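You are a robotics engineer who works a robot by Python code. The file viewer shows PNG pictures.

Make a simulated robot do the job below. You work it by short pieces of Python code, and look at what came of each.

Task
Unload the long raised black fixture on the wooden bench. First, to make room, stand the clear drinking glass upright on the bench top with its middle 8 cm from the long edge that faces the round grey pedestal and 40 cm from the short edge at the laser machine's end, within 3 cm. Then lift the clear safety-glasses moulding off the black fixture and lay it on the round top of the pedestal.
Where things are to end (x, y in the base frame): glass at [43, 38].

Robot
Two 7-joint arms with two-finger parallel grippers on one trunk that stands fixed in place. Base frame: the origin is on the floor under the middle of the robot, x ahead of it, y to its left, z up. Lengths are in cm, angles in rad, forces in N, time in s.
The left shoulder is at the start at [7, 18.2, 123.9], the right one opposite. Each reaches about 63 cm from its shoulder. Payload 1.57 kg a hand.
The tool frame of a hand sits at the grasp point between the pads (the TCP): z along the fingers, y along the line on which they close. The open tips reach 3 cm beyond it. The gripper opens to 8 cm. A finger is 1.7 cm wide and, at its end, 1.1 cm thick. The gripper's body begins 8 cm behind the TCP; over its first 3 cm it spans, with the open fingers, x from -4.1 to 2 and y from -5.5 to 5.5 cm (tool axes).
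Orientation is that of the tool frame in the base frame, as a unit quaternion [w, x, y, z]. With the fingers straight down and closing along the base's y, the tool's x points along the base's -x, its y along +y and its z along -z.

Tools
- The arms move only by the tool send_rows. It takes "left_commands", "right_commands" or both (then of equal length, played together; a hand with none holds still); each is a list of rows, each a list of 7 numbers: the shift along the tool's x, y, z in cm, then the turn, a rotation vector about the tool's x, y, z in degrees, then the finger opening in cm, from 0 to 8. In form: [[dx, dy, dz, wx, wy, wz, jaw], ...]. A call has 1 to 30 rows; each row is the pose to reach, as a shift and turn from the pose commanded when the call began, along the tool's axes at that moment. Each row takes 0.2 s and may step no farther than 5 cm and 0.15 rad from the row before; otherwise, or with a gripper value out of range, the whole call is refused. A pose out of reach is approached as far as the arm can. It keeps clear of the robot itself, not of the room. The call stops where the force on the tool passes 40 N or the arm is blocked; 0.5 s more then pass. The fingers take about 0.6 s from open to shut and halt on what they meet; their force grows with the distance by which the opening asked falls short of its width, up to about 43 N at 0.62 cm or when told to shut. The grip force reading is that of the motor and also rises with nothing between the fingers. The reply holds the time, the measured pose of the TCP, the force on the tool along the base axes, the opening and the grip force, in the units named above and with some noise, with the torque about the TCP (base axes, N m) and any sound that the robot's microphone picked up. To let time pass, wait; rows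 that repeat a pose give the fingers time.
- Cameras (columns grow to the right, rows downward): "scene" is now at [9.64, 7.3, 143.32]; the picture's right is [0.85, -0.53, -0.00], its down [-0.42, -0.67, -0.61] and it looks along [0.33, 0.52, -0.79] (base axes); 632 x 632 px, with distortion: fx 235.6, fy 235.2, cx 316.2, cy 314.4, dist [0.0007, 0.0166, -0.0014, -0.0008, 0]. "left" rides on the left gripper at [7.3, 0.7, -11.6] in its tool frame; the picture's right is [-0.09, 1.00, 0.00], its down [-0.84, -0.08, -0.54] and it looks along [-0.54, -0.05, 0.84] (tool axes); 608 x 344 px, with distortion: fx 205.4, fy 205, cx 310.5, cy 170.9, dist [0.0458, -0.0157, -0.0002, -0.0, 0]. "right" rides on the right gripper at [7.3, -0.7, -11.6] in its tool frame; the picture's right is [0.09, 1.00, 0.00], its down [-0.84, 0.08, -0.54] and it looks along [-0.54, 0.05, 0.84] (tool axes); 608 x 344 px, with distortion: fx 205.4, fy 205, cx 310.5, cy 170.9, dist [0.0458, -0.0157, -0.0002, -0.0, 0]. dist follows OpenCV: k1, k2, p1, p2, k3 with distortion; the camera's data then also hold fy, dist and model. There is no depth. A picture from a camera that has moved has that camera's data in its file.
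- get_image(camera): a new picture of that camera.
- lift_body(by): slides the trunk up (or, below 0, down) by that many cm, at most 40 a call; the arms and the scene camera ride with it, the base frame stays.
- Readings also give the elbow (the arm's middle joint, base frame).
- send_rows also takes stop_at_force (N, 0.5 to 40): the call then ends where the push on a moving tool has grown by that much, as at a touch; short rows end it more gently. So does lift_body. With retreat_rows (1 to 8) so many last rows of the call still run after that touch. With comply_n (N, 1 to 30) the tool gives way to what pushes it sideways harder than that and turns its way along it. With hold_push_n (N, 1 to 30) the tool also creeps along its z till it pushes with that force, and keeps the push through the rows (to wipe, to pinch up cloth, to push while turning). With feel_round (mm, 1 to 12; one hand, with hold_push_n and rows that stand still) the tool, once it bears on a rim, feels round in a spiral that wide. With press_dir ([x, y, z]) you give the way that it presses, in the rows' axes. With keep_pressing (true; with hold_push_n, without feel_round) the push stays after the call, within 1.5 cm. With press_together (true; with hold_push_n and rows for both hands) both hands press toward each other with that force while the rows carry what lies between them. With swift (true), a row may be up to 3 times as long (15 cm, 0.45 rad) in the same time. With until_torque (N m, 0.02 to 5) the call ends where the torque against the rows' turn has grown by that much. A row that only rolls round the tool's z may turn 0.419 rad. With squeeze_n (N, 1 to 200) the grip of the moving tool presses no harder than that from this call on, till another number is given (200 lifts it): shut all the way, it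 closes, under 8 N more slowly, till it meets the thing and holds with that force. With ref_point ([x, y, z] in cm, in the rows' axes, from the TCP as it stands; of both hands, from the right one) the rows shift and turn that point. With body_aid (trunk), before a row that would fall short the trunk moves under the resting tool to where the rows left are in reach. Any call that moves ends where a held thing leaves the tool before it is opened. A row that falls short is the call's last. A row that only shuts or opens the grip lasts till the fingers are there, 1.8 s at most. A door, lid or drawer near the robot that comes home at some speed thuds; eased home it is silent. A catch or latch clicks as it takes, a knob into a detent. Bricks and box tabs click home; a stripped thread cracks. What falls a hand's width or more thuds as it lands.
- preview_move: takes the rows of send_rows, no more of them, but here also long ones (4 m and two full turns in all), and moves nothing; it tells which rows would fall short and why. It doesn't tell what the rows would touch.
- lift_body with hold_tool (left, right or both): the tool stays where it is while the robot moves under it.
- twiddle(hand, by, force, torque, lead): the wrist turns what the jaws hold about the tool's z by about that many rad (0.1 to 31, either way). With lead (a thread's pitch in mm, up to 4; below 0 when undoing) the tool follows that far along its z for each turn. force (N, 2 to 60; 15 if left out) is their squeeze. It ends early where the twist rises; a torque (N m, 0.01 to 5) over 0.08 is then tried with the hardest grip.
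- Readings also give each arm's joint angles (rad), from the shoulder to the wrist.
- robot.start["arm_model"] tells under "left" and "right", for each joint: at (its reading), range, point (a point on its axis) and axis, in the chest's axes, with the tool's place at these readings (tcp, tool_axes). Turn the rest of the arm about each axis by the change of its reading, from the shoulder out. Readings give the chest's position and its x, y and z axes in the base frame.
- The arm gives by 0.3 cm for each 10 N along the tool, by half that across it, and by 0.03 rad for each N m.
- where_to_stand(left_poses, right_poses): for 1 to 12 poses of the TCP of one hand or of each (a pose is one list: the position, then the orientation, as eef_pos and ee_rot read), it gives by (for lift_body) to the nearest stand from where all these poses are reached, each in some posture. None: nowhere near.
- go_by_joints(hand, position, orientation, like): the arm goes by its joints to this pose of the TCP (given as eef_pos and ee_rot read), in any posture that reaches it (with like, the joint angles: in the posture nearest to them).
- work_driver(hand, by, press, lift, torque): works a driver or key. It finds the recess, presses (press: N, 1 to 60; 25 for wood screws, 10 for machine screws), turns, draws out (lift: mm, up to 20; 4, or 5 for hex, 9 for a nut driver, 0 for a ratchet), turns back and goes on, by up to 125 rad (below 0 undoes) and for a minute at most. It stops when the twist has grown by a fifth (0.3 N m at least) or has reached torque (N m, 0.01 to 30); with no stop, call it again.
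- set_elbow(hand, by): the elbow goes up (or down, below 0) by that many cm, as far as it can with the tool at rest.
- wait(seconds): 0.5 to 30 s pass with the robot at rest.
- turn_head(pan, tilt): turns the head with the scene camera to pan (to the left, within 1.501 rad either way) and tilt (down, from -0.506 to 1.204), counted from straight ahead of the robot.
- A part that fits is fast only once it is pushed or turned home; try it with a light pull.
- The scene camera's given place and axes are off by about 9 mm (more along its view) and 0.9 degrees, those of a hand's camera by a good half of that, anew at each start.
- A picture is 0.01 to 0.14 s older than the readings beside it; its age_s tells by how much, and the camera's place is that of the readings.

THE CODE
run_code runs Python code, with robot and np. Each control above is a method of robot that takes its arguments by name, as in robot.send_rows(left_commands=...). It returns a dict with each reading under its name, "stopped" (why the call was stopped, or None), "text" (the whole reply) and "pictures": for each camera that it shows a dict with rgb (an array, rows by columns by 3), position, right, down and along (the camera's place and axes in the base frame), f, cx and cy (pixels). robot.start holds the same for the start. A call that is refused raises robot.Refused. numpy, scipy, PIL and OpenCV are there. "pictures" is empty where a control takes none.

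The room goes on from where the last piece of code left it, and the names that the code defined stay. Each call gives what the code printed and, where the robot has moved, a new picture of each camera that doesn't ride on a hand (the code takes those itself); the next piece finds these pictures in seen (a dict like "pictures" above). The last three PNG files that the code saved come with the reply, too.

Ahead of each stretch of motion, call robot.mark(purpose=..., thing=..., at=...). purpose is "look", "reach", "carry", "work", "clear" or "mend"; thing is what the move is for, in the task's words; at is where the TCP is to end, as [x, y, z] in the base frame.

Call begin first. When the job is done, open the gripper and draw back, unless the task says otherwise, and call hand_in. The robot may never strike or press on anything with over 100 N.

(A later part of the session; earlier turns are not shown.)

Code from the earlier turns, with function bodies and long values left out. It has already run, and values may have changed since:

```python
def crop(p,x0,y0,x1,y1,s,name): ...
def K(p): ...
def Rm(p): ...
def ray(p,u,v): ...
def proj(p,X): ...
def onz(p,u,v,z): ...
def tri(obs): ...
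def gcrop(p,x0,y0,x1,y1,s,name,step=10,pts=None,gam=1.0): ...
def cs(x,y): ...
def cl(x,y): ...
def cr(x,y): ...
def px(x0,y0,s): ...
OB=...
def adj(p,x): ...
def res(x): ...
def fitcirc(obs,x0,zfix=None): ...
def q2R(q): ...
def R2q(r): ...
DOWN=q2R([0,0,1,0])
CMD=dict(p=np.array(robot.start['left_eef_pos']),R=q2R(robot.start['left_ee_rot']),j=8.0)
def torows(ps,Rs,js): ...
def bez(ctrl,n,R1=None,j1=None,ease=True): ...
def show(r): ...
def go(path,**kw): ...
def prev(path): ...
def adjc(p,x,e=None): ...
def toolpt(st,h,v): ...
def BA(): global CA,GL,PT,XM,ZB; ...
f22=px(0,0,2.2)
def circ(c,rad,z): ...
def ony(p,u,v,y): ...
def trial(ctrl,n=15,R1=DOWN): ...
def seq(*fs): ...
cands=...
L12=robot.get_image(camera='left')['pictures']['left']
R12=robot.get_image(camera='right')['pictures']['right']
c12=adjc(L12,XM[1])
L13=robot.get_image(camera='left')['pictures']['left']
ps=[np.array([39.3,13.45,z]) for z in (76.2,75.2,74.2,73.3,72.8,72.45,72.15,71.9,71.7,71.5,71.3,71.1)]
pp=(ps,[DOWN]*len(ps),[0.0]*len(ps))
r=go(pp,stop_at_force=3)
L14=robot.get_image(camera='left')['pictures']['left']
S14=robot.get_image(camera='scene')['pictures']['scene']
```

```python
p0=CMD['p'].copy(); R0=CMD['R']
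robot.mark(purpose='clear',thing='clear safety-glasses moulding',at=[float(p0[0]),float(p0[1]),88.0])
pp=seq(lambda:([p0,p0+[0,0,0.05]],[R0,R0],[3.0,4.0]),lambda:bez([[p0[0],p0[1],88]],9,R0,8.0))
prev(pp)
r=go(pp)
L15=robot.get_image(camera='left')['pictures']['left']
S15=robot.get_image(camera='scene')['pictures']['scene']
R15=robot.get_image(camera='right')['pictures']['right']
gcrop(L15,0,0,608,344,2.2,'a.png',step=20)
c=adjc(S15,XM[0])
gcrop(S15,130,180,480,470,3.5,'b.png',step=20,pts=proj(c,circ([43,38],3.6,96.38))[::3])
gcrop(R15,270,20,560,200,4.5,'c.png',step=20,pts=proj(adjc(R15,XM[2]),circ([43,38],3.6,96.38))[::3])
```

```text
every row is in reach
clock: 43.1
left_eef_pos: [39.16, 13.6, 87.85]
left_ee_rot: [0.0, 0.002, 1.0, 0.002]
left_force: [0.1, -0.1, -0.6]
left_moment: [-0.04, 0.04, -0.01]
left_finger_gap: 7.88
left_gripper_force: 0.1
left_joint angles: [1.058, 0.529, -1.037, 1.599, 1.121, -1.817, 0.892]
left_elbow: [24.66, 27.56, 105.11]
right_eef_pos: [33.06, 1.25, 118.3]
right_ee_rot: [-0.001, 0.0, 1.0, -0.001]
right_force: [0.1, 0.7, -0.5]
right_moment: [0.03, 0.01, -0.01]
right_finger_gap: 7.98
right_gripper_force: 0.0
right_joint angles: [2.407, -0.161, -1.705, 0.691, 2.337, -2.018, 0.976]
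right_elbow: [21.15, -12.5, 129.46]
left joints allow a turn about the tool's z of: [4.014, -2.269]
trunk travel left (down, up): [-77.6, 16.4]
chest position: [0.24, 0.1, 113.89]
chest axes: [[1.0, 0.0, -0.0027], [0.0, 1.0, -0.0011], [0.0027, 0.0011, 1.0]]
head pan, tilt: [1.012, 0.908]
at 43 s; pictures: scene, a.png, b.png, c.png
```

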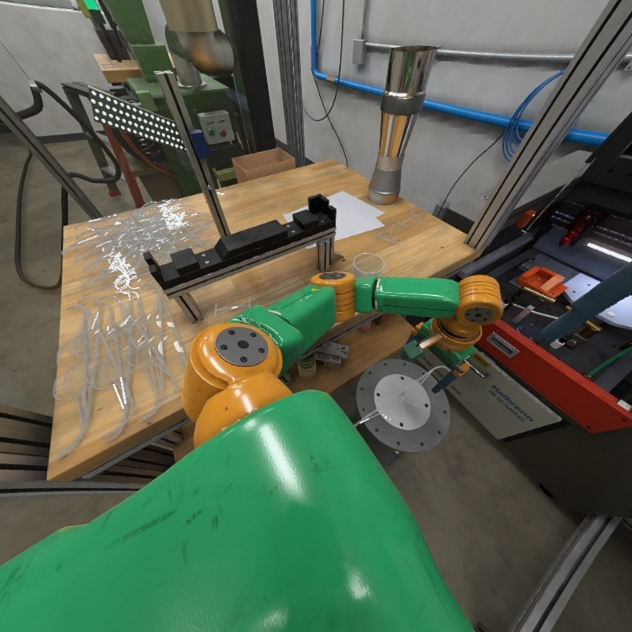

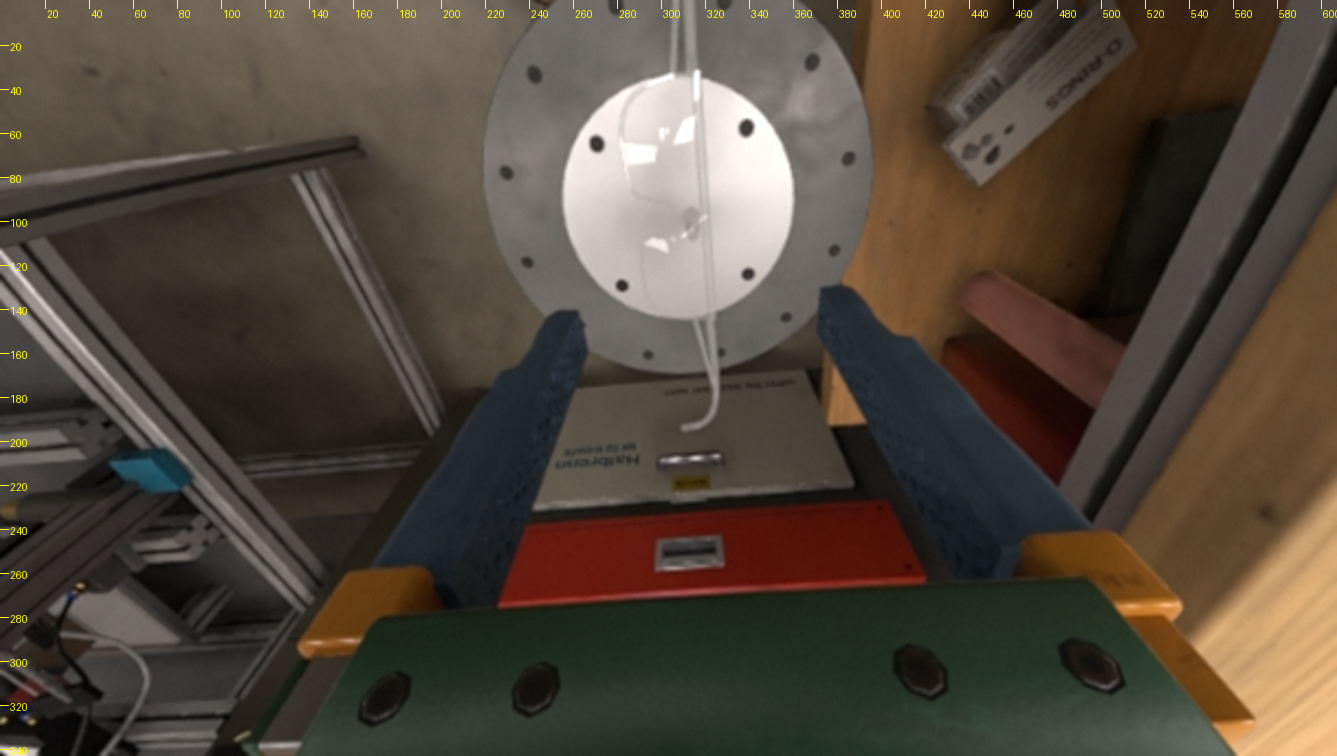

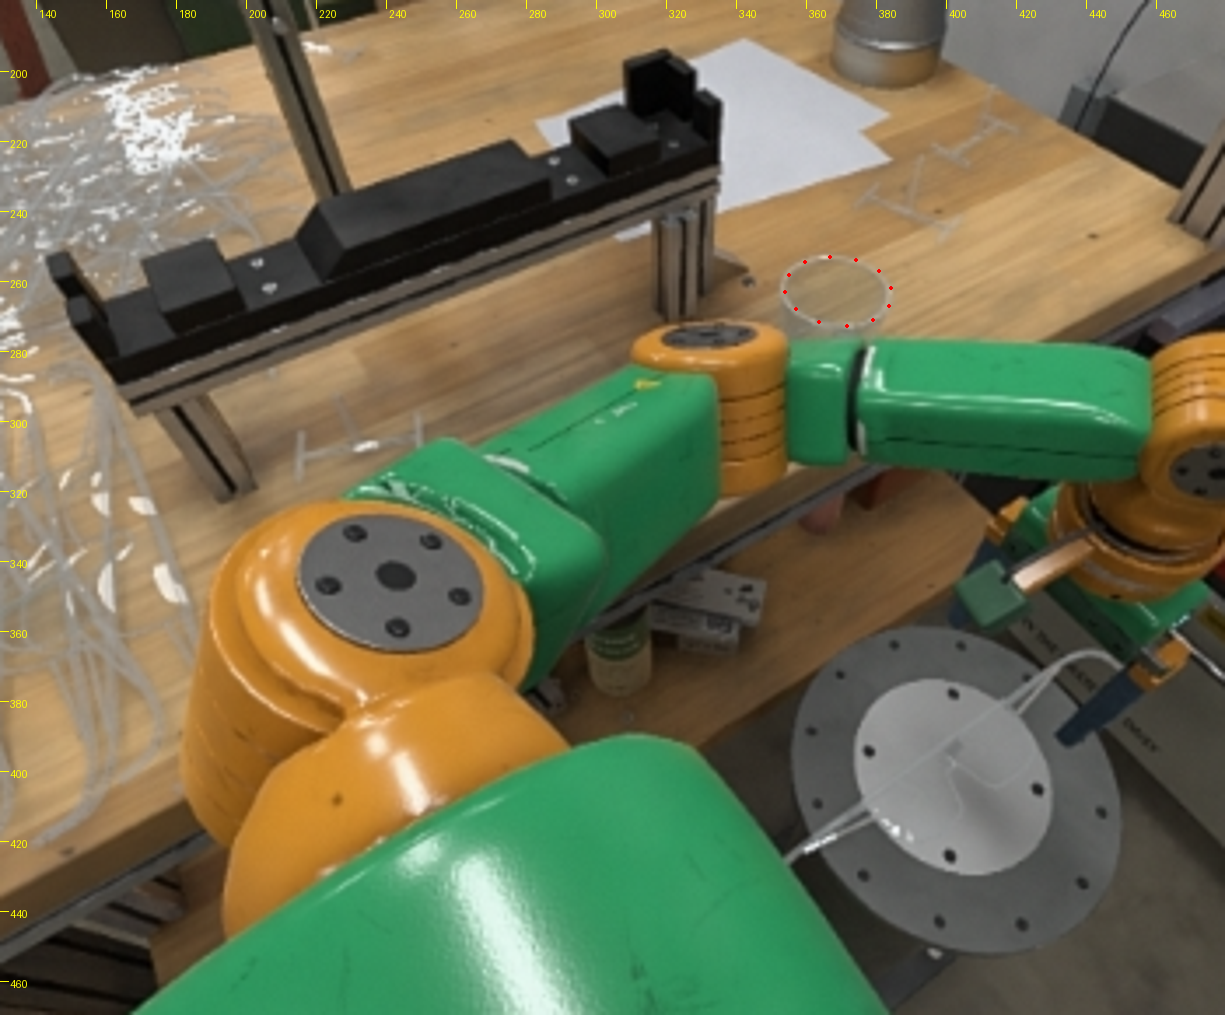

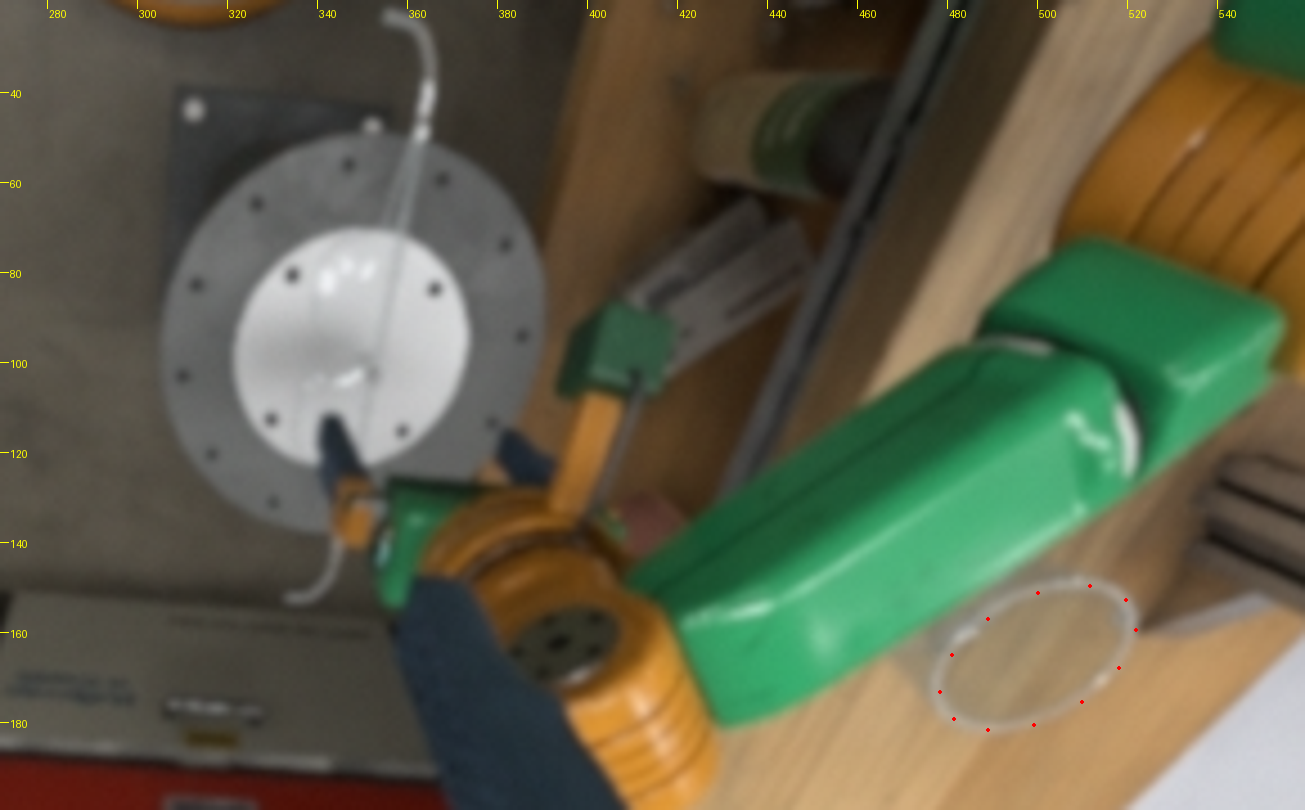

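Request:
hand_in()

```text
Handed in.
```

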